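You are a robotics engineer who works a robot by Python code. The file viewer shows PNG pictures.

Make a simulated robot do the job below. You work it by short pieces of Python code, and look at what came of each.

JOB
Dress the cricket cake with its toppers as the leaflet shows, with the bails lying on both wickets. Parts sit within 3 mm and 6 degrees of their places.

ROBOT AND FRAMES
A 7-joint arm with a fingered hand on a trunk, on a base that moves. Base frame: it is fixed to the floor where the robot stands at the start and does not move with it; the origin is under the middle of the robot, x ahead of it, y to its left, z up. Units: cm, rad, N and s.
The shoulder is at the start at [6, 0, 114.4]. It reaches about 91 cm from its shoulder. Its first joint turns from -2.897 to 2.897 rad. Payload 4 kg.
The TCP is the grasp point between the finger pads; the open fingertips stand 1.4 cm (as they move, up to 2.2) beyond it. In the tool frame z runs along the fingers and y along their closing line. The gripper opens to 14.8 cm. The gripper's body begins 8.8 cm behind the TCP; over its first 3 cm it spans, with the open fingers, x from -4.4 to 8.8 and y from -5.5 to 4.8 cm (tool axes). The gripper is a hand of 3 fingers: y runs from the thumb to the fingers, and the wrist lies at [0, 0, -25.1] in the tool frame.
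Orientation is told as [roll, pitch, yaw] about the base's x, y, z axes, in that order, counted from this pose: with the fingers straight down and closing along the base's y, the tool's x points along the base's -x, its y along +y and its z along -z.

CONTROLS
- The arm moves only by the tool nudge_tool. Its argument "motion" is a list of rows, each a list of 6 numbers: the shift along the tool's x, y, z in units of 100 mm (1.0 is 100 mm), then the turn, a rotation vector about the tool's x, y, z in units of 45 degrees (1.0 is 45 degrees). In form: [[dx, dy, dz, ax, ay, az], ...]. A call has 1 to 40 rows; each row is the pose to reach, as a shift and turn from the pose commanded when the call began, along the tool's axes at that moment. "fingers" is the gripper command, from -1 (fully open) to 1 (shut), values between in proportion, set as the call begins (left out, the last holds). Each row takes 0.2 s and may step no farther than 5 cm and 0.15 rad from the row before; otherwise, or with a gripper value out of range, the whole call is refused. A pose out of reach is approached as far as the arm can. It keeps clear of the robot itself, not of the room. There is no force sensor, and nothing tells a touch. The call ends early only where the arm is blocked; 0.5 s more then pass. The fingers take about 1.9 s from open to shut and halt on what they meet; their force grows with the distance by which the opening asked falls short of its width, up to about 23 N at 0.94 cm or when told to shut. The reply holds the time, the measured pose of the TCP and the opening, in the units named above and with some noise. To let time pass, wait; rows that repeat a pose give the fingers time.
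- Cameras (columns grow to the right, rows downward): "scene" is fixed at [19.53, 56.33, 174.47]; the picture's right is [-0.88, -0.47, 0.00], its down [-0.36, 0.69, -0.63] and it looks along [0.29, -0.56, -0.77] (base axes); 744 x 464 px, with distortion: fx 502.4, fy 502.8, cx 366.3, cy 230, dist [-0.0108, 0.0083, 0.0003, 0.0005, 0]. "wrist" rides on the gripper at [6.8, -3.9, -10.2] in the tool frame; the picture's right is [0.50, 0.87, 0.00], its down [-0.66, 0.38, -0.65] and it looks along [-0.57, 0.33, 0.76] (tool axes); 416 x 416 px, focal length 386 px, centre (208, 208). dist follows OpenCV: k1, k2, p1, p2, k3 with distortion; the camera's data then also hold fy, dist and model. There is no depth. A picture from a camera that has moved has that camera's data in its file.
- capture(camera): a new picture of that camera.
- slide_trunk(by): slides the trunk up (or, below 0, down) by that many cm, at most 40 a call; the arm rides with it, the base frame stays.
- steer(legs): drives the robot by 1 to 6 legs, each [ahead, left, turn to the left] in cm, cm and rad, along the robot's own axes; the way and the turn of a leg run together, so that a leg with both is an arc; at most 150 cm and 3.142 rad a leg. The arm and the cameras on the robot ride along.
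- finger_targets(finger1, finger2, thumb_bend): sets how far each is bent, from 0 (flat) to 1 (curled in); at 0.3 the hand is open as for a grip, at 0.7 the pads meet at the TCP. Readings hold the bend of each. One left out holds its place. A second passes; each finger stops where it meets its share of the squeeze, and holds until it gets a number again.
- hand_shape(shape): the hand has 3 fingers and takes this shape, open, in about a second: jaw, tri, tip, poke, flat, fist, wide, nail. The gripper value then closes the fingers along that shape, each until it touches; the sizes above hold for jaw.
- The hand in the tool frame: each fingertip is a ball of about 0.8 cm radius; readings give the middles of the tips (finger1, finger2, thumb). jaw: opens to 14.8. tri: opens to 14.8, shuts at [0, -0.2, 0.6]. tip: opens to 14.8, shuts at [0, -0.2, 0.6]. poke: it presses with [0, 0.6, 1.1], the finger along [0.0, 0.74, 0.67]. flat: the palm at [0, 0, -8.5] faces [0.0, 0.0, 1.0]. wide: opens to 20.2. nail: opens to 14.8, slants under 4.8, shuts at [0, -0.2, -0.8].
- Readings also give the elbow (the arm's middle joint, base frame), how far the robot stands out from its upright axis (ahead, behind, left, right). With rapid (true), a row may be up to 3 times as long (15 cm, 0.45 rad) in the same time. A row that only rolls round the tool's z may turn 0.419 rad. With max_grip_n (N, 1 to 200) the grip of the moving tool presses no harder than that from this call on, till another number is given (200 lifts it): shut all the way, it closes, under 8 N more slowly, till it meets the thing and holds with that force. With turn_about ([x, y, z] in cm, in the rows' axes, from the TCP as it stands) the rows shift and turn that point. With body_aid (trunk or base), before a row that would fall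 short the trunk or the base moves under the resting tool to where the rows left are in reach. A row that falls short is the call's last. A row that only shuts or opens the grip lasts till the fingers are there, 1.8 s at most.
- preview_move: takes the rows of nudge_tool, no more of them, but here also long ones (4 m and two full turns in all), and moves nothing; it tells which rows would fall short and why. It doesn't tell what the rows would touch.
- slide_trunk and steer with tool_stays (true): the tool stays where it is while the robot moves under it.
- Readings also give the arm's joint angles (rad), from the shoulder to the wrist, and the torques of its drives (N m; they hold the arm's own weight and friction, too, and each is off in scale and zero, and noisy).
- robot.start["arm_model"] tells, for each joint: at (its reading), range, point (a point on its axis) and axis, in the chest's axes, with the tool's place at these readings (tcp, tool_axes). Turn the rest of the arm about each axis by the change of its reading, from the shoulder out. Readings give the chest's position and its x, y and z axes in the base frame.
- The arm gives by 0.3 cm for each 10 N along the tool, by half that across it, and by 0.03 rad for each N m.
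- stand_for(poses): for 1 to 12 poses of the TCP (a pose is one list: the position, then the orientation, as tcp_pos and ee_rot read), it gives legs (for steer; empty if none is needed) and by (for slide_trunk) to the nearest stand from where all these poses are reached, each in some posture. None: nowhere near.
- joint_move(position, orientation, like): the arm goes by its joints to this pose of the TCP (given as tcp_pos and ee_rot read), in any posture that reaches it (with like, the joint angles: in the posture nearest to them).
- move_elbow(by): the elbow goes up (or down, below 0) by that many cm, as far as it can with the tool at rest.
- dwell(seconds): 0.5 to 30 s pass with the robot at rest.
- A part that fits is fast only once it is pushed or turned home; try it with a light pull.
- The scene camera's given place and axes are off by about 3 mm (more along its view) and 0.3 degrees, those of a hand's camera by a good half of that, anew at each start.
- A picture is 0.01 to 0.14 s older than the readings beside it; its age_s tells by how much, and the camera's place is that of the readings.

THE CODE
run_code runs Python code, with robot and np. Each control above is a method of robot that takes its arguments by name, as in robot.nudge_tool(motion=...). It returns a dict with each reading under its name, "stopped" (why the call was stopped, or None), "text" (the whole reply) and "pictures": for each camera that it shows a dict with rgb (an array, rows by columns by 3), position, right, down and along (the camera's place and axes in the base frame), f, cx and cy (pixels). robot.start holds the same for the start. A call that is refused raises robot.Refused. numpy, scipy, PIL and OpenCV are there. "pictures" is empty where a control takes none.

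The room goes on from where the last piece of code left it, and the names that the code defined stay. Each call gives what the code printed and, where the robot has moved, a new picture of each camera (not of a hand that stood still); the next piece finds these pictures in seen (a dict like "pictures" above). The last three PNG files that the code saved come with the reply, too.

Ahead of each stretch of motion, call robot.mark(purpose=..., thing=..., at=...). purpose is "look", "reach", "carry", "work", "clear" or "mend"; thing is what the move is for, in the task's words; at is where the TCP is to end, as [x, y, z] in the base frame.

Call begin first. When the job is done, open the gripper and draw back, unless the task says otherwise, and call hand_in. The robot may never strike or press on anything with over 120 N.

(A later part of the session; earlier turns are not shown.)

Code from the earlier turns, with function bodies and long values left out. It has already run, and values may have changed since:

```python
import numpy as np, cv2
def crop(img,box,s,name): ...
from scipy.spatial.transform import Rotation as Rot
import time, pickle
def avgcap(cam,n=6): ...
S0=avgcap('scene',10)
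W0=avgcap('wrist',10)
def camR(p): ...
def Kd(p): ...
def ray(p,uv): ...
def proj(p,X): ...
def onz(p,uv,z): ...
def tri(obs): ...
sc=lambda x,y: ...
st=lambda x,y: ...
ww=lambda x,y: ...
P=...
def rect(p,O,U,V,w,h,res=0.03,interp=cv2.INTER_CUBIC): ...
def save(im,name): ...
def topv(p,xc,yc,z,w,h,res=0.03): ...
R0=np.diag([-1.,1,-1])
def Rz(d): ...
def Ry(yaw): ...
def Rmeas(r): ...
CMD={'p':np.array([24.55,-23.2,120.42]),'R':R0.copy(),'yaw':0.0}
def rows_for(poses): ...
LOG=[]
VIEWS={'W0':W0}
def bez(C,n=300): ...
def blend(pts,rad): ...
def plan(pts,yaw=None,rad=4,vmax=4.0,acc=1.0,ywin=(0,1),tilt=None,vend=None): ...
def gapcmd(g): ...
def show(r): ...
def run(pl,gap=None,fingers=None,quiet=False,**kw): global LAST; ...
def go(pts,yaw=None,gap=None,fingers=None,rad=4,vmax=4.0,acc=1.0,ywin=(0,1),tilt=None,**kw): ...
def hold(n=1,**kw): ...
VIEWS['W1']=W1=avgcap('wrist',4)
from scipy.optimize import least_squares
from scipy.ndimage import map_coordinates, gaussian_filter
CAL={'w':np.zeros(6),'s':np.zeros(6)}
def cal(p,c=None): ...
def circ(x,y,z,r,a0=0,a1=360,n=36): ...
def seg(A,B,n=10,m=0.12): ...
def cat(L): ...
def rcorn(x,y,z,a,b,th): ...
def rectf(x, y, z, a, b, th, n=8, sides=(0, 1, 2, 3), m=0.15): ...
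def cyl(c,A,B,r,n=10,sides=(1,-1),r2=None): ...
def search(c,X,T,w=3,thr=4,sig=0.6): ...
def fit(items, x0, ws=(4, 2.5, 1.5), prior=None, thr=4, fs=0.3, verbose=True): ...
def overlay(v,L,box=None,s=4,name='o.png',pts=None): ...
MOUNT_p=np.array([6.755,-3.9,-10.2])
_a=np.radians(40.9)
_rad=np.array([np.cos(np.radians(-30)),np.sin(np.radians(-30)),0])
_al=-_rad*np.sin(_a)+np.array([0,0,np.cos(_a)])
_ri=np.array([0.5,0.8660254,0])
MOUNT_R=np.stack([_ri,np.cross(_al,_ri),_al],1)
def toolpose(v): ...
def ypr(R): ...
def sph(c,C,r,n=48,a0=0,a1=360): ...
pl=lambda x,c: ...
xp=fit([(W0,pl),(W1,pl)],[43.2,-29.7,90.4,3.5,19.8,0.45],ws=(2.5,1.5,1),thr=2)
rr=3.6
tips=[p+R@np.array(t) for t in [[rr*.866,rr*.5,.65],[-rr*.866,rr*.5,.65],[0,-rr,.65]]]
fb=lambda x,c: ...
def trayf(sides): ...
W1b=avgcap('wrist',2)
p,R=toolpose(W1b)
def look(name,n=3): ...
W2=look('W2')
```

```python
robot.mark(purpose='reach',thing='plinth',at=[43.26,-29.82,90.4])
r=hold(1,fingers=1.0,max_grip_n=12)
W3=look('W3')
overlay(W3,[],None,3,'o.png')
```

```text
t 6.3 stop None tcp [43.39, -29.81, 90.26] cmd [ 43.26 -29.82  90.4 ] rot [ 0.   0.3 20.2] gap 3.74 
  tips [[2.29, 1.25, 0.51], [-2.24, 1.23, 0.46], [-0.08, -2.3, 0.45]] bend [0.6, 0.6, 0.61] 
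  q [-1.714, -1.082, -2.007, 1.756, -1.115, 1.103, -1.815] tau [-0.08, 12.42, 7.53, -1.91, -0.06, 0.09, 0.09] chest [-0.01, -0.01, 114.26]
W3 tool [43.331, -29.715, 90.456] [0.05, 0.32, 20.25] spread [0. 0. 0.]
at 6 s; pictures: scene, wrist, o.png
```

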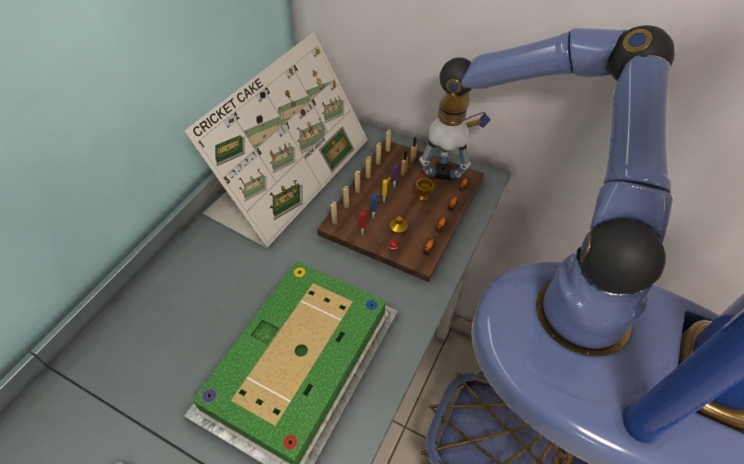

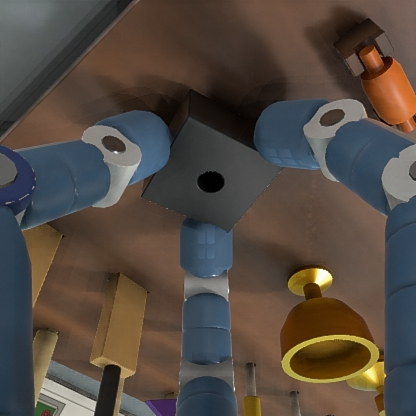

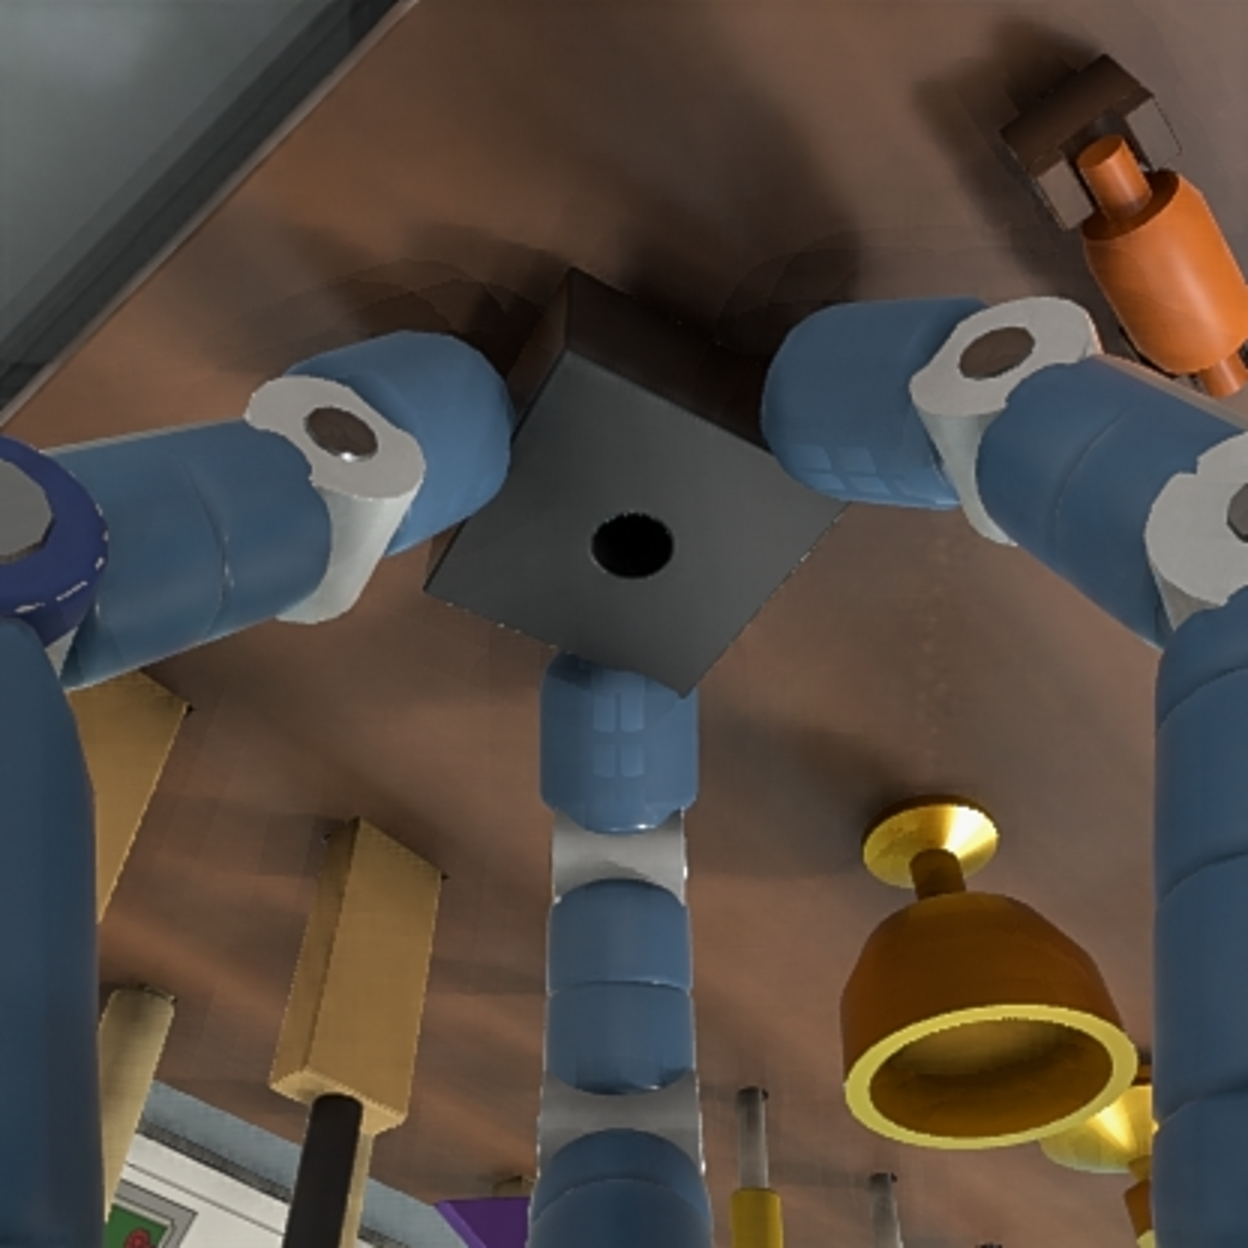

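```python
robot.mark(purpose='carry',thing='plinth',at=[55.3,26.55,98.5])
r=go([[43.26,-29.82,102],[55.3,26.55,102],[55.3,26.55,98.5]],yaw=0,rad=[6,3.4],ywin=(0.1,0.9))
W4=look('W4'); S4=avgcap('scene',3)
overlay(W4,[],None,3,'o.png')
```

```text
t 10.8 stop None tcp [54.59, 22.26, 101.76] cmd [55.3  26.55 98.5 ] rot [ 0.1 -0.1 -0.3] gap 3.67 
  tips [[2.29, 1.26, 0.52], [-2.24, 1.31, 0.48], [-0.03, -2.19, 0.42]] bend [0.6, 0.6, 0.61] 
  q [-2.861, -1.306, -1.525, 1.414, -1.314, 1.653, -0.415] tau [0.28, 14.16, 8.87, -0.61, -0.03, 0.06, 0.01] chest [0.11, -0.13, 114.22]
W4 tool [54.515, 22.429, 101.986] [0.14, -0.05, -0.3] spread [0. 0. 0.]
at 11 s; pictures: scene, wrist, o.png
```

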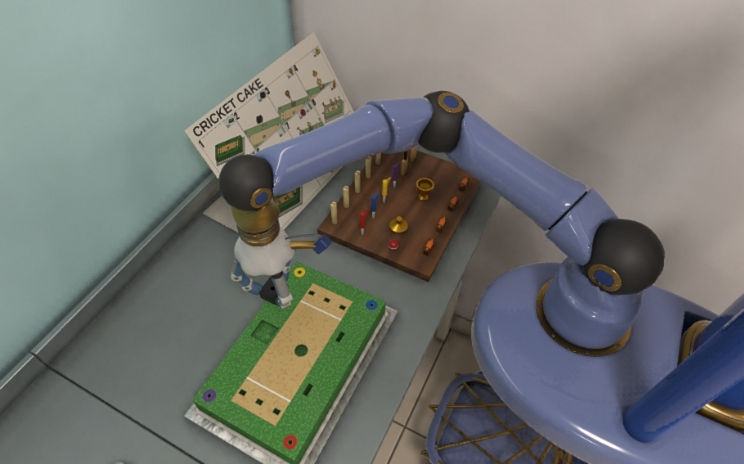

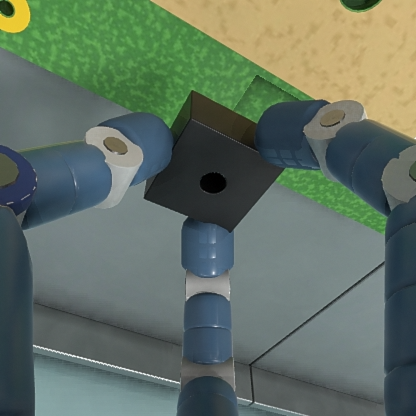

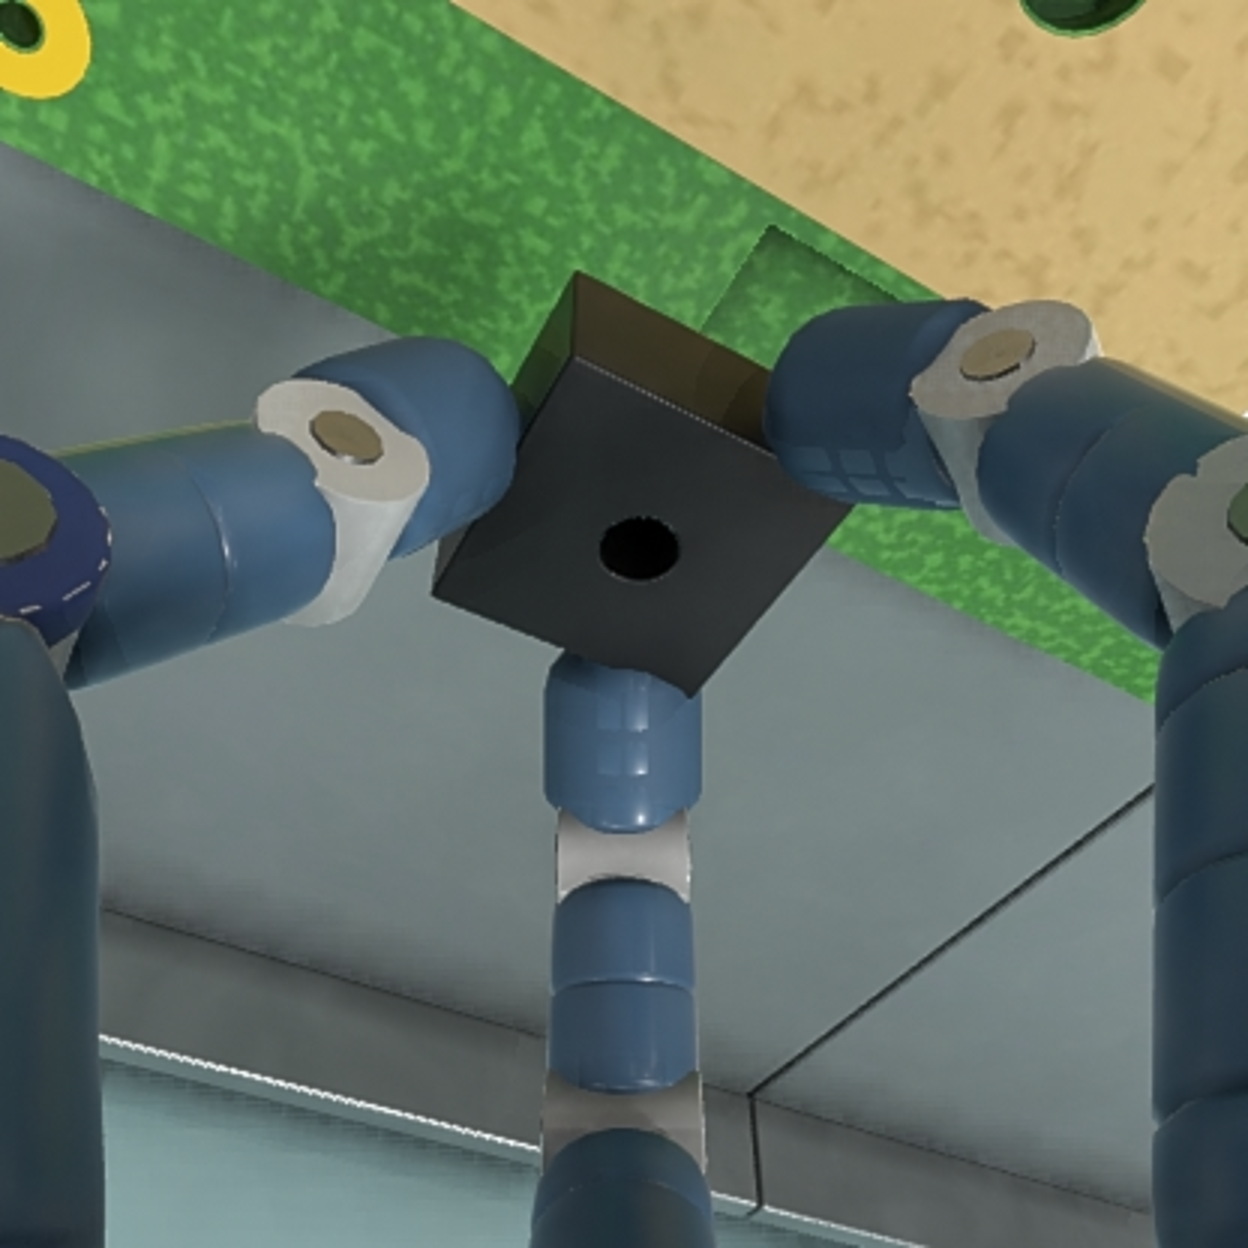

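```python
print(LAST['text'])
print({k:v for k,v in LAST.items() if k not in('text','pictures')}.keys())
AM=robot.start['arm_model']
def fk(q,chest=(0,0,114.26)):
    T=np.eye(4); pts=[]
    for i in range(7):
        a=np.array(AM['axis'][i]); p=np.array(AM['point'][i]); R=Rot.from_rotvec(a/np.linalg.norm(a)*(q[i]-AM['at'][i])).as_matrix()
        pts.append(T[:3,:3]@p+T[:3,3]+chest)
        M=np.eye(4); M[:3,:3]=R; M[:3,3]=p-R@p; T=T@M
    return T[:3,:3]@np.array(AM['tcp'])+T[:3,3]+chest, T[:3,:3]@np.array(AM['tool_axes']).T, pts
for rr,c in LOG:
    p,R,pts=fk(rr['joint angles']); print(p,ypr(R),rr['tcp_pos'],rr['elbow'])
```

```text
clock: 10.8
tcp_pos: [54.59, 22.26, 101.76]
ee_rot: [0.002, -0.002, -0.005]
finger_gap: 3.67
shape: jaw
bend: [0.6, 0.6, 0.61]
fingertips: [[2.29, 1.26, 0.52], [-2.24, 1.31, 0.48], [-0.03, -2.19, 0.42]]
joint angles: [-2.861, -1.306, -1.525, 1.414, -1.314, 1.653, -0.415]
joint torques: [0.28, 14.16, 8.87, -0.61, -0.03, 0.06, 0.01]
elbow: [38.08, -5.48, 123.04]
out of reach, approached as far as the arm can: row 19 (row 19: joint 1 at its end (1 is at the shoulder); short by 2.0 cm and 0.0 rad)
joints allow a turn about the tool's z of: [3.316, -2.618]
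trunk travel left (down, up): [-57.9, 1.1]
robot x, y, heading: [-0.26, 0.27, 0.003]
stands out: [60.8, 28.5, 32.2, 26.1]
chest position: [0.11, -0.13, 114.22]
chest axes: [[1.0, -0.0001, -0.0003], [0.0001, 1.0, -0.0001], [0.0003, 0.0001, 1.0]]
dict_keys(['stopped', 'clock', 'tcp_pos', 'ee_rot', 'finger_gap', 'shape', 'bend', 'fingertips', 'joint angles', 'joint torques', 'elbow', 'out of reach, approached as far as the arm can', "joints allow a turn about the tool's z of", 'trunk travel left (down, up)', 'robot x, y, heading', 'stands out', 'chest position', 'chest axes'])
[ 43.4  -29.75  98.96] [ 0.03  0.21 19.69] [43.43, -29.72, 99.12] [12.08, -27.79, 132.83]
[ 43.24 -29.74  90.36] [ 0.16  0.23 20.14] [43.39, -29.79, 90.24] [13.65, -29.54, 128.54]
[ 43.3  -29.78  90.43] [ 0.02  0.14 20.13] [43.39, -29.81, 90.26] [13.26, -29.69, 128.85]
[ 54.52  22.5  101.82] [ 0.17  0.04 -0.29] [54.59, 22.26, 101.76] [38.08, -5.48, 123.04]
at 11 s; pictures: none, as the robot has not moved
```

```python
RNG=np.array(AM['range'])
def ik(p,R,like,wl=0.3):
    def f(q):
        a,b,_=fk(q); return np.r_[a-p,30*Rot.from_matrix(b@R.T).as_rotvec(),wl*0.1*(q-like)]
    s=least_squares(f,np.clip(like,RNG[:,0]+1e-3,RNG[:,1]-1e-3),bounds=(RNG[:,0],RNG[:,1])); return s.x,np.linalg.norm(f(s.x)[:6])
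q0=np.array(LAST['joint angles'])
def dev(q0,q1):
    A=fk(q0)[0];B=fk(q1)[0]; o=[]
    for t in np.linspace(0,1,21):
        p,R,_=fk(q0+(q1-q0)*t); s=np.clip((p-A)@(B-A)/max((B-A)@(B-A),1e-6),0,1)
        o.append((np.linalg.norm(p-A-s*(B-A)),p[2],np.degrees(np.arccos(-R[2,2])),p[0],p[1]))
    o=np.array(o); return o[:,0].max(),o[:,1].min(),o[:,1].max(),o[:,2].max()
for tgt in [(55.3,26.55,102),(45,22,110),(40,18,115),(36,14,118),(34,14,122),(34,14,110),(40,20,125)]:
    for like in [[-0.5,.6,0,1.5,0,1,-1],[-1.2,.4,-0.6,1.6,0,1,-1],[-1.8,.3,-1.2,1.6,0,1,-1]]:
        q,e=ik(np.array(tgt),Ry(0),np.array(like,float)); print(tgt,q,round(e,2),np.round(dev(q0,q),1))
```

```text
code14:12: RuntimeWarning: invalid value encountered in arccos
  o.append((np.linalg.norm(p-A-s*(B-A)),p[2],np.degrees(np.arccos(-R[2,2])),p[0],p[1]))
(55.3, 26.55, 102) [-0.49  0.72  0.01  1.27 -0.01  1.15 -1.07] 0.0 [ 45.2 101.8 145.6   nan]
(55.3, 26.55, 102) [-0.74  0.76 -0.42  1.27  0.31  1.17 -1.27] 0.0 [ 41.1 101.8 141.5   nan]
(55.3, 26.55, 102) [-0.91  0.84 -0.74  1.27  0.56  1.24 -1.41] 0.0 [ 38.3 101.8 138.6   nan]
(45, 22, 110) [-0.5   0.31  0.02  1.69 -0.01  1.14 -1.05] 0.0 [ 31.3 101.8 139.7   nan]
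(45, 22, 110) [-0.98  0.36 -0.59  1.69  0.21  1.16 -1.24] 0.0 [ 24.6 101.8 133.4   nan]
(45, 22, 110) [-1.25  0.47 -0.98  1.69  0.41  1.21 -1.4 ] 0.0 [ 20.7 101.8 129.7   nan]
(40, 18, 115) [-0.49  0.09 -0.    1.82  0.    1.23 -1.08] 0.0 [ 24.2 101.8 137.4   nan]
(40, 18, 115) [-1.11  0.12 -0.67  1.82  0.08  1.23 -1.16] 0.0 [ 16.7 101.8 130.1   nan]
(40, 18, 115) [-1.53  0.21 -1.19  1.82  0.21  1.25 -1.28] 0.0 [ 11.5 101.8 124.9   nan]
(36, 14, 118) [-0.48 -0.08 -0.04  1.92 -0.    1.3  -1.13] 0.0 [ 19.9 101.8 135.4   nan]
(36, 14, 118) [-1.13 -0.1  -0.64  1.92 -0.06  1.3  -1.06] 0.0 [ 14.5 101.8 128.5   nan]
(36, 14, 118) [-1.63 -0.19 -1.06  1.92 -0.17  1.32 -0.95] 0.0 [ 10.2 101.8 122.9   nan]
(34, 14, 122) [-0.49 -0.14 -0.02  1.86 -0.    1.43 -1.1 ] 0.0 [ 18.6 101.8 136.3   nan]
(34, 14, 122) [-1.13 -0.18 -0.57  1.86 -0.1   1.43 -0.99] 0.0 [ 14.3 101.8 130.1   nan]
(34, 14, 122) [-1.59 -0.27 -0.91  1.86 -0.22  1.45 -0.85] 0.0 [ 10.7 101.8 125.7   nan]
(34, 14, 110) [-0.49 -0.06 -0.02  2.16 -0.    1.05 -1.11] 0.0 [ 24.5 101.8 132.4   nan]
(34, 14, 110) [-1.13 -0.08 -0.64  2.16 -0.06  1.05 -1.05] 0.0 [ 18.  101.8 125.    nan]
(34, 14, 110) [-1.65 -0.16 -1.1   2.16 -0.16  1.06 -0.94] 0.0 [ 12.1 101.8 118.7   nan]
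(40, 20, 125) [-0.52  0.1   0.02  1.5  -0.    1.54 -1.04] 0.0 [ 21.5 101.8 141.9   nan]
(40, 20, 125) [-1.12  0.12 -0.66  1.5   0.08  1.54 -1.11] 0.0 [ 15.4 101.8 135.5   nan]
(40, 20, 125) [-1.53  0.22 -1.19  1.5   0.2   1.56 -1.23] 0.0 [ 12.2 101.8 131.    nan]
at 11 s; pictures: none, as the robot has not moved
```

```python
q,e=ik(np.array([41,19,119.]),Ry(0),np.array([-1.1,.4,-0.55,1.6,0,1,-1])); print(q,np.round(dev(q0,q),1))
robot.mark(purpose='carry',thing='plinth',at=[55.3,26.55,98.5])
try:
    r=robot.joint_move(position=[41,19,119],orientation=[0,0,0],like=[float(x) for x in q]); LAST=r
    CMD.update(p=np.array([41,19,119.]),R=Ry(0),yaw=0.0,tilt=np.zeros(3)); print(r['text'])
    W5=look('W5'); overlay(W5,[],None,3,'o.png')
except robot.Refused as e: print('refused',e)
```

```text
[-1.03  0.13 -0.59  1.67  0.08  1.36 -1.15] [ 16.7 101.8 133.4   nan]
refused it found no way there; nothing moved
at 11 s; pictures: scene, wrist
```

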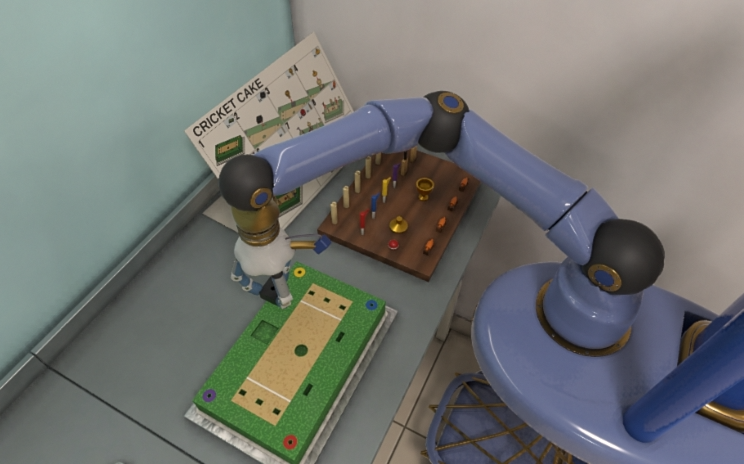

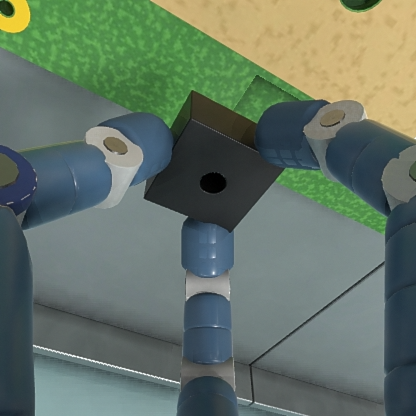

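```python
print(robot.preview_move(motion=[[0,0,0,0,0,0]])['text'])
CMD.update(p=np.array([54.55,22.4,101.9]),R=Ry(-0.3),yaw=-0.3,tilt=np.zeros(3))
for tgt in [(55.3,26.55,98.5),(41,19,119),(36,14,118),(56.8,40.6,100),(41,40.6,100)]:
    print(tgt,robot.preview_move(motion=rows_for([(tgt,Ry(0))]))['text'])
print(robot.stand_for(poses=[[55.3,26.55,94,0,0,0],[59,-31.6,93,0,0,0]])['text'])
```

```text
every row is in reach
fingertips at the last pose, as now bent (base frame): [[52.2, 23.8, 101.5], [56.8, 23.8, 101.5], [54.5, 20.3, 101.6]]
(55.3, 26.55, 98.5) would fall short: row 1 (row 1: joint 1 at its end (1 is at the shoulder); short by 5.3 cm and 0.0 rad; another posture of the arm reaches the last pose; with body_aid the robot looks for a place from which the rows are in reach)
fingertips at the last pose, as now bent (base frame): [[53.0, 28.0, 98.1], [57.6, 28.0, 98.1], [55.3, 24.5, 98.2]]
(41, 19, 119) every row is in reach
fingertips at the last pose, as now bent (base frame): [[38.7, 20.4, 118.6], [43.3, 20.4, 118.6], [41.0, 16.9, 118.7]]
(36, 14, 118) every row is in reach
fingertips at the last pose, as now bent (base frame): [[33.7, 15.4, 117.6], [38.3, 15.4, 117.6], [36.0, 11.9, 117.7]]
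(56.8, 40.6, 100) would fall short: row 1 (row 1: joint 1 at its end (1 is at the shoulder); short by 18.4 cm and 0.0 rad; another posture of the arm reaches the last pose; with body_aid the robot looks for a place from which the rows are in reach)
fingertips at the last pose, as now bent (base frame): [[54.5, 42.0, 99.6], [59.1, 42.0, 99.6], [56.8, 38.5, 99.7]]
(41, 40.6, 100) would fall short: row 1 (row 1: joint 1 at its end (1 is at the shoulder); short by 22.3 cm and 0.0 rad; another posture of the arm reaches the last pose; with body_aid the robot looks for a place from which the rows are in reach)
fingertips at the last pose, as now bent (base frame): [[38.7, 42.0, 99.6], [43.3, 42.0, 99.6], [41.0, 38.5, 99.7]]
legs: [[15.0, 0.0, 0.0]]
by: 0.0
at 11 s; pictures: scene, wrist
```

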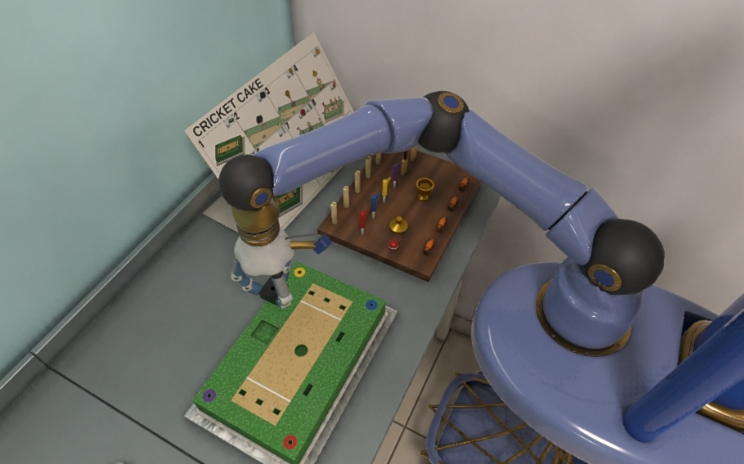

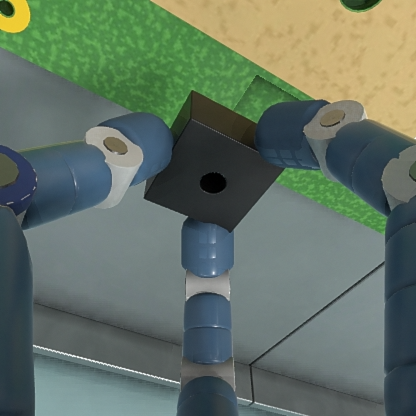

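```python
CMD.update(p=np.array([54.5,22.5,102.0]))
cands=[((42,19,116),[-1.5,.3,-1.15,1.7,0.2,1.2,-1.3]),((40,18,120),[-1.4,.15,-1.0,1.7,0.1,1.3,-1.2]),((37,15,120),[-1.2,0,-0.7,1.8,0,1.3,-1.1]),((34,13,122),[-1.1,-.2,-0.55,1.85,-0.1,1.4,-1.0])]
for tgt,like in cands:
    q,e=ik(np.array(tgt,float),Ry(0),np.array(like)); print(tgt,q,np.round(dev(q0,q),1))
    try:
        r=robot.joint_move(position=list(tgt),orientation=[0,0,0],like=[float(x) for x in q]); LAST=r
        CMD.update(p=np.array(tgt,float),R=Ry(0),yaw=0.0,tilt=np.zeros(3)); print(r['text'])
        W5=look('W5'); overlay(W5,[],None,3,'o.png'); break
    except robot.Refused as e: print('refused',e)
```

```text
(42, 19, 116) [-1.42  0.29 -1.13  1.71  0.28  1.31 -1.34] [ 12.7 101.8 127.5   nan]
refused it found no way there; nothing moved
(40, 18, 120) [-1.4   0.12 -1.    1.69  0.11  1.39 -1.19] [ 11.9 101.8 128.8   nan]
refused it found no way there; nothing moved
(37, 15, 120) [-1.19 -0.06 -0.7   1.82 -0.04  1.37 -1.07] [ 13.6 101.8 129.3   nan]
clock: 14.3
tcp_pos: [37.04, 15.13, 119.99]
ee_rot: [-0.001, 0.002, -0.001]
finger_gap: 3.67
shape: jaw
bend: [0.6, 0.6, 0.61]
fingertips: [[2.29, 1.26, 0.52], [-2.24, 1.31, 0.48], [-0.04, -2.22, 0.49]]
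joint angles: [-1.262, -0.065, -0.773, 1.824, -0.045, 1.367, -1.072]
joint torques: [-0.41, -4.76, 0.47, -4.41, -0.11, 0.11, 0.05]
elbow: [8.73, -0.33, 148.02]
trunk travel left (down, up): [-57.9, 1.1]
robot x, y, heading: [-0.26, 0.27, 0.003]
stands out: [43.3, 28.5, 32.2, 26.1]
chest position: [0.07, 0.09, 114.31]
chest axes: [[1.0, 0.0, -0.0001], [0.0, 1.0, -0.0001], [0.0001, 0.0001, 1.0]]
W5 tool [36.955, 15.117, 119.993] [-0.04, 0.21, 0.03] spread [0. 0. 0.]
at 14 s; pictures: scene, wrist, o.png
```

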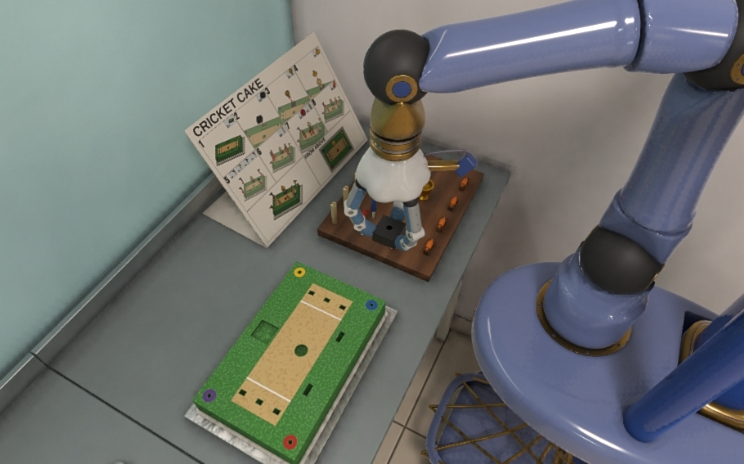

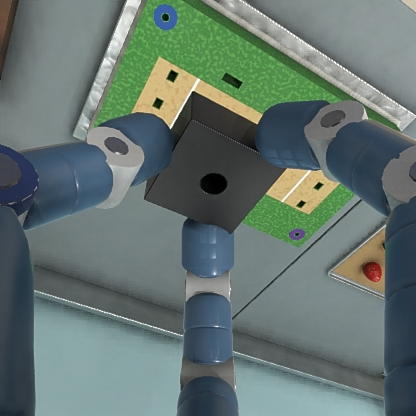

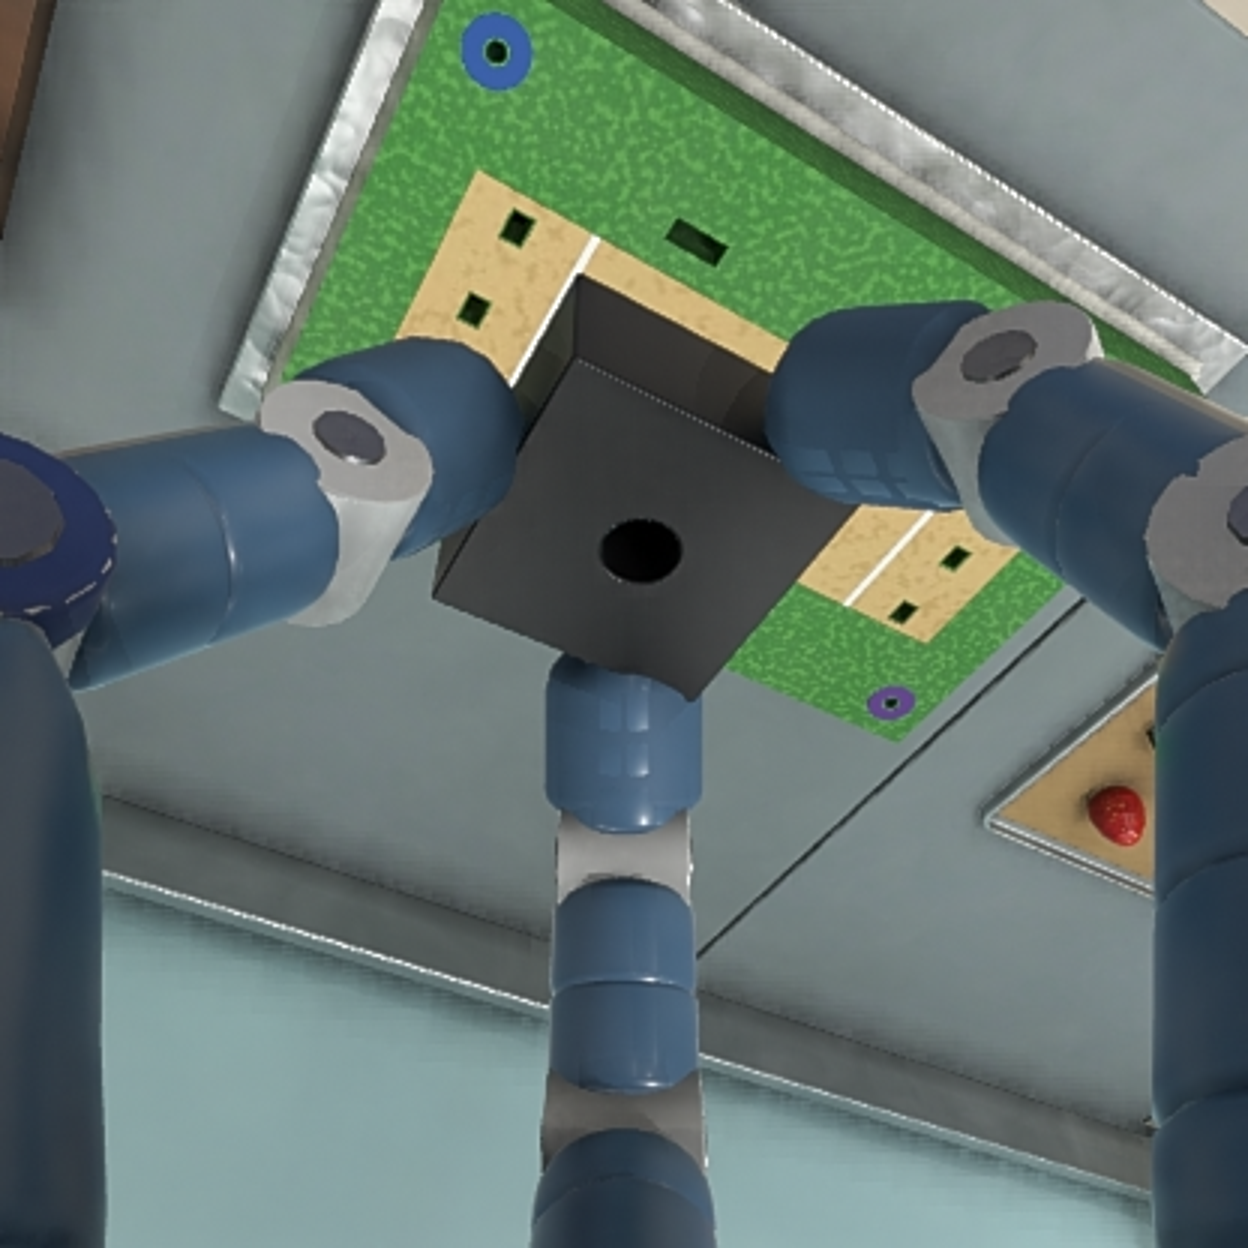

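```python
from scipy.ndimage import binary_dilation, uniform_filter, binary_opening
def hsv(v):
    h=cv2.cvtColor(cv2.GaussianBlur(v['rgb'],(0,0),0.7),cv2.COLOR_RGB2HSV).astype(float); return h[...,0]*2,h[...,1]/255,h[...,2]/255
def cakemask(v):
    H,S_,V=hsv(v)
    green=(H>75)&(H<150)&(S_>0.3); tan=(H>25)&(H<60)&(S_>0.22)&(V>0.45)
    fing=binary_opening((H>190)&(H<222)&(S_>0.25)&(S_<0.62),iterations=2)&~((H>213)&(S_>0.55))
    return (uniform_filter((green|tan).astype(float),11)<0.15)|binary_dilation(fing,iterations=3)
names=['cx','cy','cz','th','A','B','rx','ry','rr','ri','pa','pb','cr','cw','s','hy','ha','hb','bx','by','ba','bb','ox','orad','px','ps']
CK=dict(zip(names,[48.8,26.6,92.1,0,20,32,8,14,1.2,0.42,9,25.2,9,0.3,3.4,11,1.1,0.8,-6,5.5,0.85,2.1,-1.25,1.1,6.5,3.7]))
def cakefeat(k,which=None):
    F={}
    F['out']=rectf(0,0,0,k['A'],k['B'],0,n=24,m=.02)
    F['ring']=cat([circ(i*k['rx'],j*k['ry'],0,k['rr'],n=20) for i in(1,-1) for j in(1,-1)])
    F['pitch']=cat([rectf(0,0,0,k['pa'],k['pb'],0,n=30,m=.015,sides=(0,2)),rectf(0,0,0,k['pa'],k['pb'],0,n=12,m=.04,sides=(1,3))])
    F['crease']=cat([seg([-4.3,j*k['cr']+i*k['cw']/2,0],[4.3,j*k['cr']+i*k['cw']/2,0],8,0) for i in(1,-1) for j in(1,-1)])
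    F['holes']=cat([rectf(i*k['s'],j*k['hy'],0,k['ha'],k['hb'],0,n=2,m=.33) for i in(1,0,-1) for j in(1,-1)])
    F['bats']=cat([rectf(k['bx'],j*k['by'],0,k['ba'],k['bb'],0,n=3,m=.3) for j in(1,-1)])
    F['ball']=circ(k['ox'],0,0,k['orad'],n=20)
    F['recess']=rectf(k['px'],0,0,k['ps'],k['ps'],0,n=6)
    X,T=cat([F[w] for w in (which or F)]); R=Rz(k['th'])
    return X@R.T+[k['cx'],k['cy'],k['cz']],T@R.T
def perturb(c,d,about=None):
    # d: world shift (cm), world rotation (deg) about a point
    q=dict(c); R=Rot.from_rotvec(np.radians(d[3:6])).as_matrix(); a=c.get('tp',c['position']) if about is None else about
    q['position']=a+R@(c['position']-a)+d[:3]
    for k in('right','down','along'): q[k]=R@c[k]
    if 'tp' in c: q['tp']=c['tp']+d[:3]; q['tR']=R@c['tR']
    return q
for v in (W0,W1): v['tp'],v['tR']=toolpose(v)
def pnp(v,feat,ws=(6,3,1.5),sp=(0.12,0.15),d0=None,verbose=True,thr=5):
    c0=cal(v); d=np.zeros(6) if d0 is None else np.array(d0,float); X,T=feat
    Xc=(X-c0['position'])@c0['along']; X=X[Xc>3];T=T[Xc>3]
    for w in ws:
        t,n,ok=search(perturb(c0,d),X,T,w,thr)
        res=lambda d: np.r_[((proj(perturb(c0,d),X)-t)*n).sum(1)[ok],0.25*d[:3]/sp[0],0.25*d[3:]/sp[1]]
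        d=least_squares(res,d,loss='cauchy',f_scale=max(.3,w/5)).x
    rr=res(d)[:-6]
    if verbose: print('  pnp',np.round(d,3).tolist(),'n',len(rr),'med',round(np.median(abs(rr)),2),'inl',round(np.mean(abs(rr)<.6),2))
    return d
for v in (W0,W4,W5,S0): v['mask']=cakemask(v)
DP={}
f0=cakefeat(CK,['out','ring','pitch','holes','bats','ball'])
for nm,v in (('W0',W0),('W4',W4),('W5',W5)): DP[nm]=pnp(v,f0)
DP['S0']=pnp(S0,f0,sp=(.5,.4),ws=(5,3,1.5))
def shown(v,d,L,box=None,s=3,name='o.png'):
    c=perturb(cal(v),d); c=dict(c); sv=dict(CAL); CAL['w']=np.zeros(6);CAL['s']=np.zeros(6)
    try: return overlay(c,L,box,s,name)
    finally: CAL.update(sv)
shown(S0,DP['S0'],[cakefeat(CK)],(180,250,410,464),6,'a.png'); shown(W4,DP['W4'],[cakefeat(CK)],(0,0,416,260),3,'b.png'); shown(W5,DP['W5'],[cakefeat(CK)],(60,0,416,260),4,'c.png')
```

```text
pnp [-0.224, 0.091, 0.215, -0.251, -0.105, -0.17] n 209 med 0.23 inl 0.83
  pnp [-0.565, 0.148, -0.034, -0.212, -3.068, 0.007] n 31 med 0.2 inl 0.61
  pnp [0.097, -0.191, -0.025, 0.019, -0.159, -0.025] n 166 med 0.19 inl 0.71
  pnp [-0.202, 0.116, -0.144, -0.059, 0.181, -0.196] n 313 med 0.15 inl 0.76
at 14 s; pictures: a.png, b.png, c.png
```

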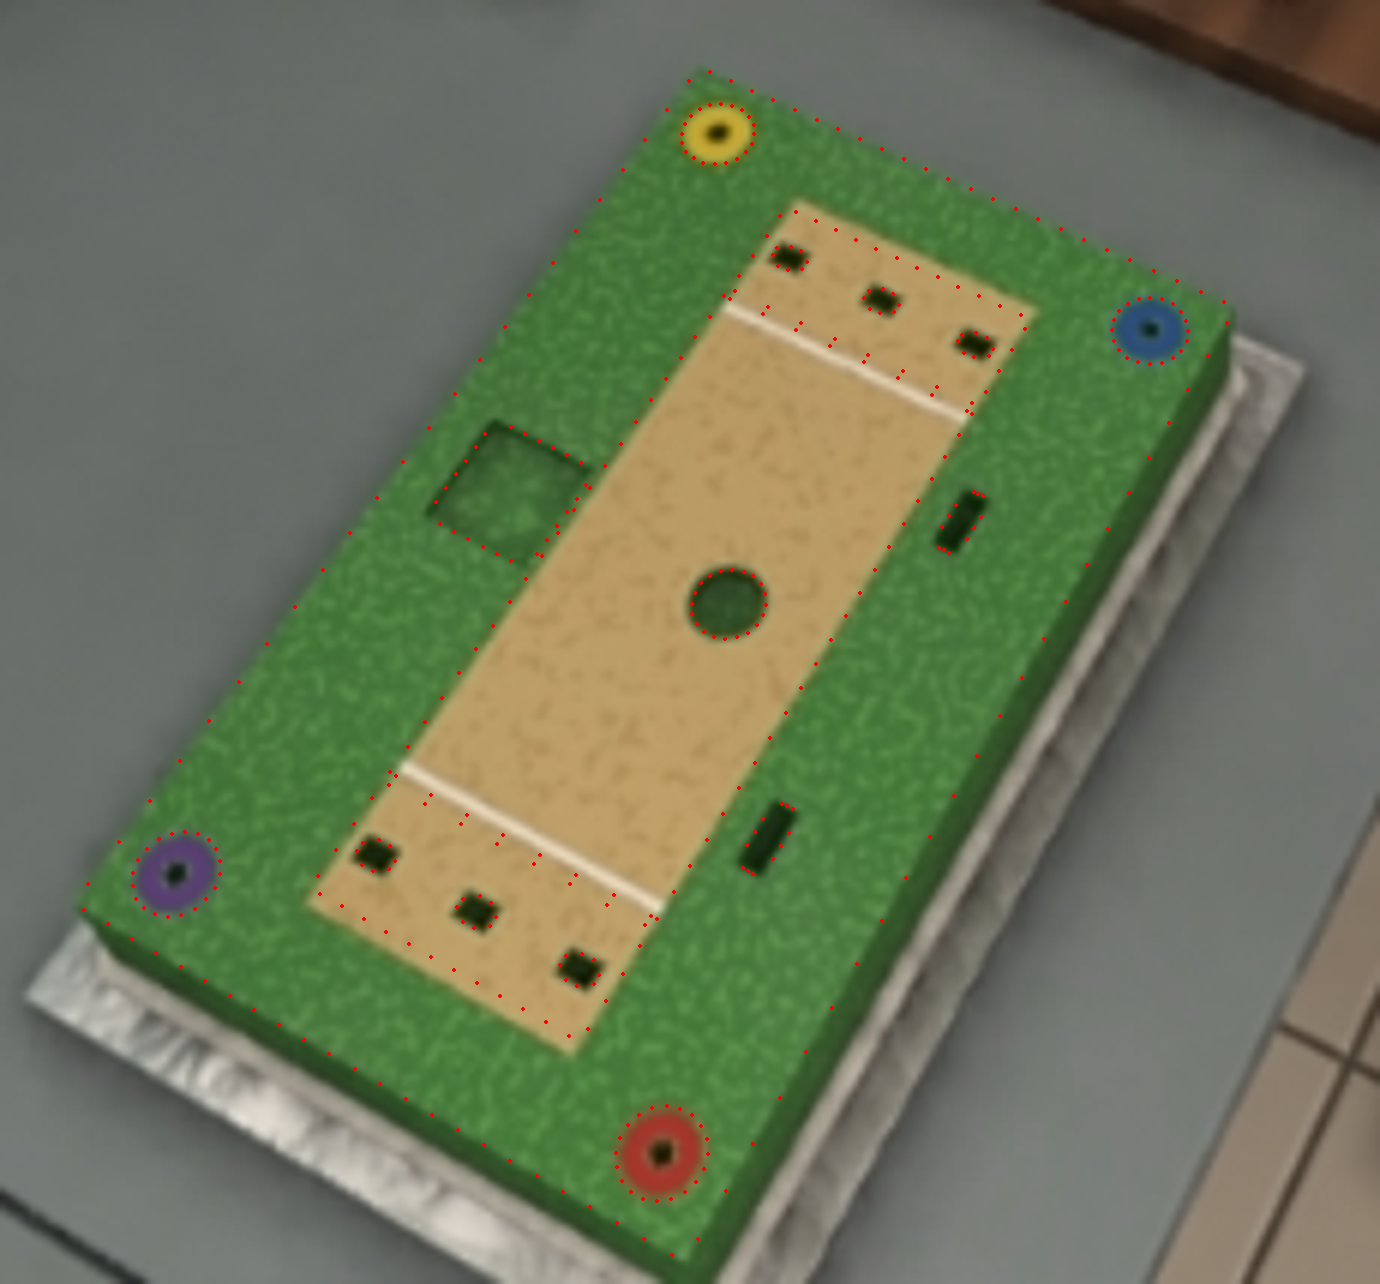

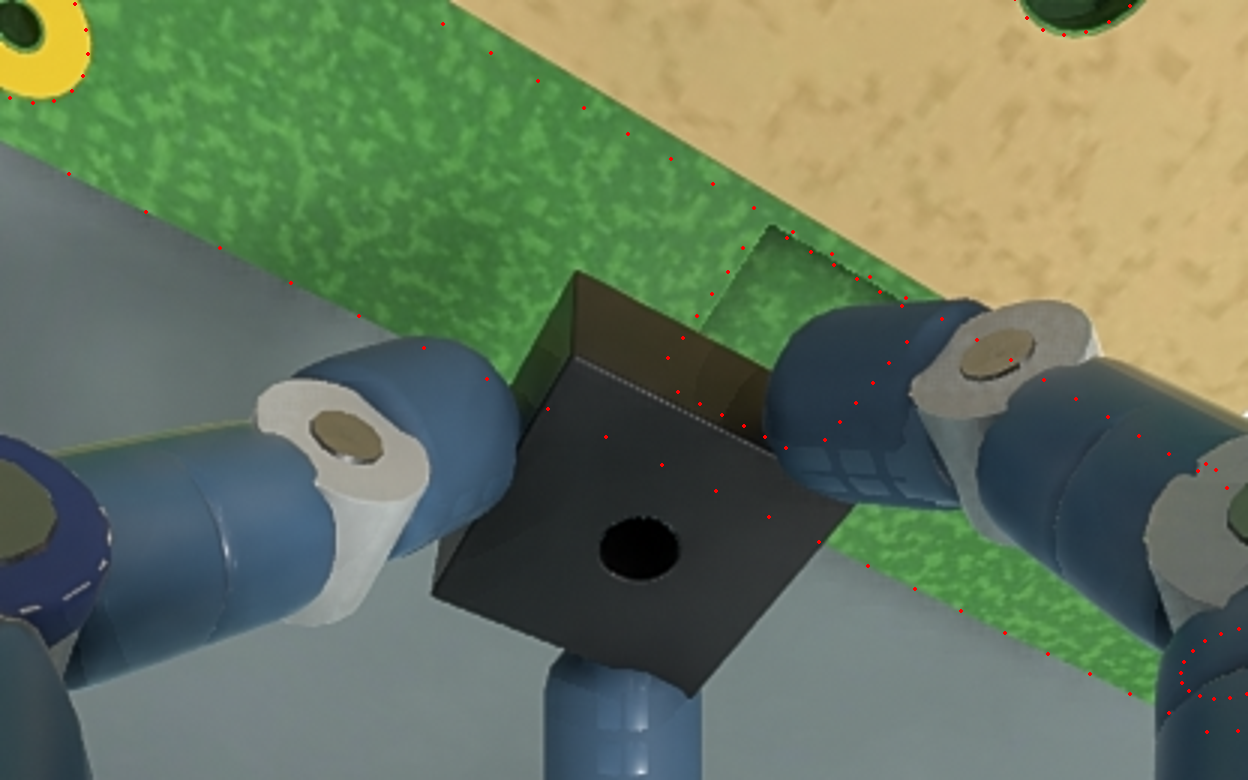

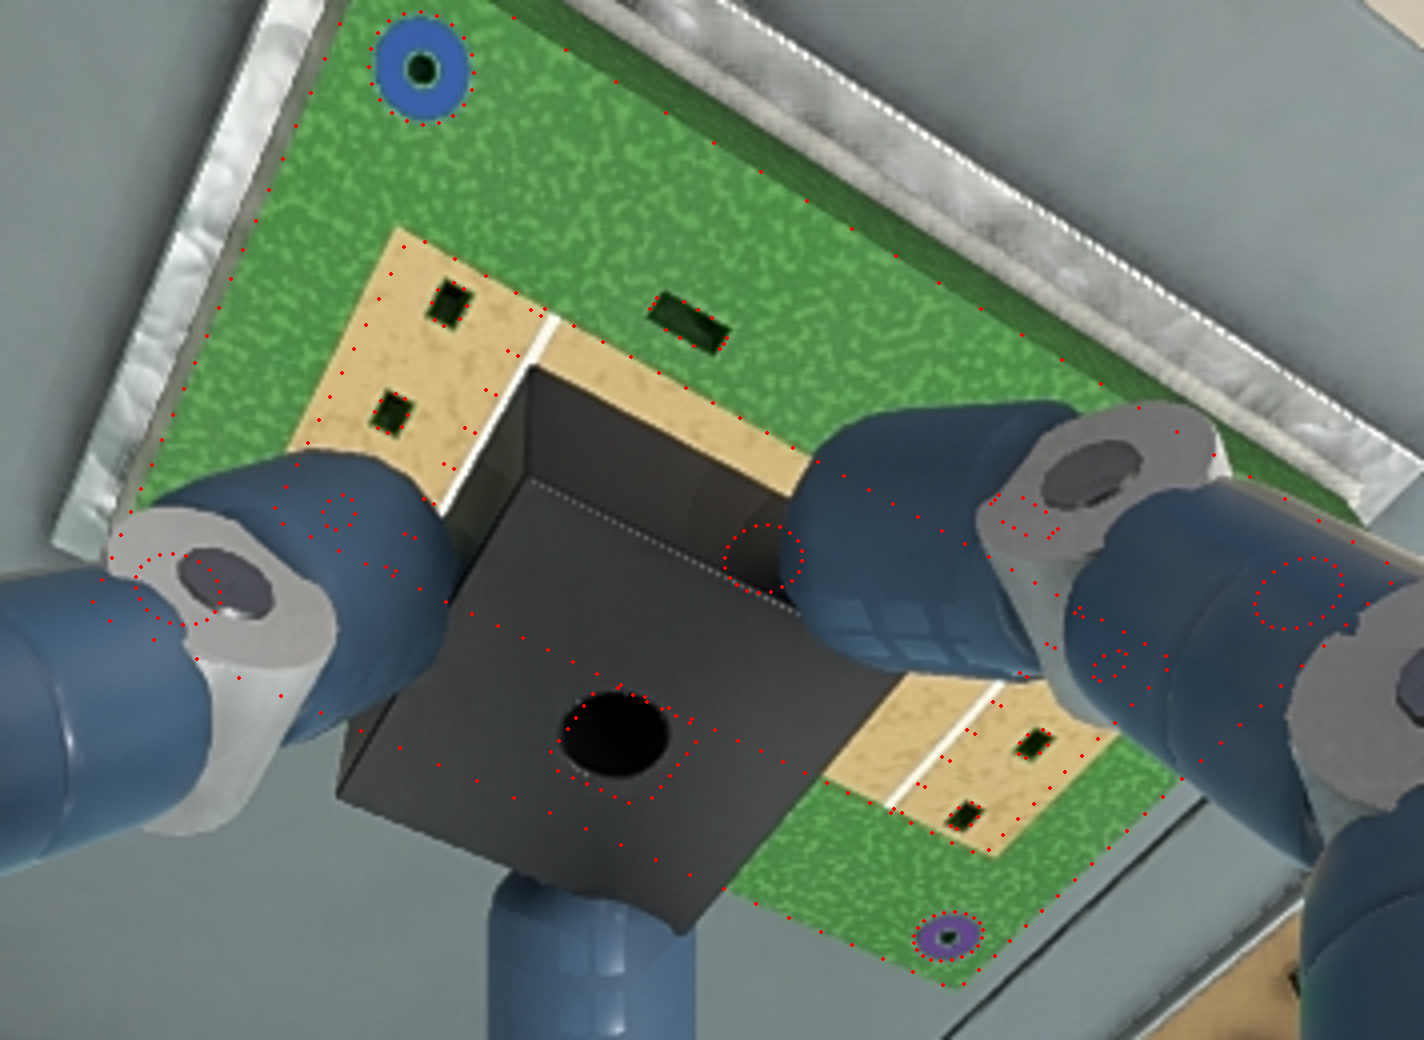

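```python
CK.update(pb=26,cr=8.5,rr=1.1,orad=1.15,hb=0.9)
FE=['out','ring','pitch','holes','bats','ball']
def pnp2(v,feat,**kw):
    # coarse grid over translation, then fine
    c0=cal(v); X,T=feat; k=((X-c0['position'])@c0['along'])>3; X=X[k];T=T[k]
    img=gaussian_filter(v['rgb'].astype(float),(1.2,1.2,0)); gy,gx=np.gradient(img,axis=(0,1))
    u=proj(c0,X); t=proj(c0,X+.01*T)-u; t/=np.linalg.norm(t,axis=1)[:,None]; n=np.stack([t[:,1],-t[:,0]],1)
    best=(-1,None); H,W_=img.shape[:2]; m=v.get('mask'); rg=kw.pop('rg',0.5)
    for dx in np.arange(-rg,rg+.01,.05):
        for dy in np.arange(-rg,rg+.01,.05):
            for dz in (-.3,-.15,0,.15,.3):
                u=proj(c0,X-[dx,dy,dz]).astype(int); ok=(u[:,0]>=0)&(u[:,0]<W_)&(u[:,1]>=0)&(u[:,1]<H); uu=u[ok]
                g=np.linalg.norm(gx[uu[:,1],uu[:,0]]*n[ok,:1]+gy[uu[:,1],uu[:,0]]*n[ok,1:],axis=1)
                if m is not None: g=g*~m[uu[:,1],uu[:,0]]
                s=np.minimum(g,25).sum()
                if s>best[0]: best=(s,[dx,dy,dz,0,0,0])
    return pnp(v,feat,ws=(3,2,1.5),d0=best[1],**kw)
for nm in ('W0','W4','W5'): DP[nm]=pnp2(VIEWS[nm],cakefeat(CK,FE))
VIEWS['S0']=S0
def cakeBA(vn,free,usecal=False,its=(2,1.5),FE=FE+['crease']):
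    global CK
    for w in its:
        X,T=cakefeat(CK,FE); D={}
        for nm in vn:
            c=perturb(cal(VIEWS[nm]),DP[nm]); t,n,ok=search(c,X,T,w,5); ok&=((X-c['position'])@c['along'])>3; D[nm]=(t,n,ok)
        x0=np.r_[[CK[f] for f in free],np.concatenate([DP[n] for n in vn]),CAL['w']]
        def res(x):
            k=dict(CK); k.update(zip(free,x)); X,_=cakefeat(k,FE); o=[]; pr=[]; cw=x[-6:]
            for i,nm in enumerate(vn):
                d=x[len(free)+6*i:][:6]; t,n,ok=D[nm]; sc_=nm[0]=='S'
                c=perturb(cal(VIEWS[nm],None if sc_ else cw),d); e=((proj(c,X[ok])-t[ok])*n[ok]).sum(1)
                o.append(np.sign(e)*np.sqrt(2*0.09*np.log1p(e*e/0.09/2))/0.3)
                pr+= [d[:3]/(0.6 if sc_ else 0.08),d[3:]/(0.5 if sc_ else 0.1)]
            pr+=[(cw-(0 if usecal else CAL['w']))/(0.17 if usecal else 1e-4)]
            return np.concatenate(o+pr)
        s=least_squares(res,x0); x=s.x
        CK.update(zip(free,x)); CAL['w']=x[-6:]
        for i,nm in enumerate(vn): DP[nm]=x[len(free)+6*i:][:6]
    sd=np.sqrt(np.diag(np.linalg.inv(s.jac.T@s.jac)))
    print({f:(round(CK[f],3),round(e,3)) for f,e in zip(free,sd)}); print('cal',np.round(CAL['w'],3),np.round(sd[-6:],3))
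    for nm in vn: print(nm,np.round(DP[nm],3))
free=[n for n in names if n not in('ri','px','ps','rx','ry')]
cakeBA(['S0','W0','W4','W5'],free,True)
shown(W4,DP['W4'],[cakefeat(CK)],(0,0,416,260),3,'b.png')
```

```text
pnp [-0.069, 0.013, 0.1, -0.128, -0.063, -0.027] n 208 med 0.12 inl 0.94
  pnp [-0.007, -0.022, 0.075, 0.003, -0.232, 0.131] n 32 med 0.16 inl 0.78
  pnp [0.12, -0.192, -0.01, -0.004, -0.11, -0.006] n 178 med 0.13 inl 0.92
{'cx': (np.float64(48.702), np.float64(0.177)), 'cy': (np.float64(26.662), np.float64(0.174)), 'cz': (np.float64(92.088), np.float64(0.172)), 'th': (np.float64(0.078), np.float64(0.102)), 'A': (np.float64(19.984), np.float64(0.013)), 'B': (np.float64(32.023), np.float64(0.016)), 'rr': (np.float64(1.088), np.float64(0.004)), 'pa': (np.float64(8.884), np.float64(0.014)), 'pb': (np.float64(26.025), np.float64(0.017)), 'cr': (np.float64(8.552), np.float64(0.008)), 'cw': (np.float64(0.335), np.float64(0.014)), 's': (np.float64(3.394), np.float64(0.01)), 'hy': (np.float64(11.003), np.float64(0.008)), 'ha': (np.float64(1.086), np.float64(0.015)), 'hb': (np.float64(0.789), np.float64(0.013)), 'bx': (np.float64(-5.969), np.float64(0.011)), 'by': (np.float64(5.514), np.float64(0.01)), 'ba': (np.float64(0.831), np.float64(0.019)), 'bb': (np.float64(2.037), np.float64(0.019)), 'ox': (np.float64(-1.162), np.float64(0.012)), 'orad': (np.float64(1.132), np.float64(0.009))}
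cal [-0.02  0.   -0.01  0.    0.   -0.1 ] [0.16 0.16 0.16 0.08 0.09 0.09]
S0 [-0.07  0.27 -0.14 -0.15  0.34 -0.13]
W0 [-0.04  0.05  0.02 -0.01 -0.   -0.01]
W4 [-0.02  0.06 -0.02 -0.02  0.02  0.06]
W5 [ 0.06 -0.11  0.01  0.01 -0.03 -0.02]
at 14 s; pictures: b.png
```

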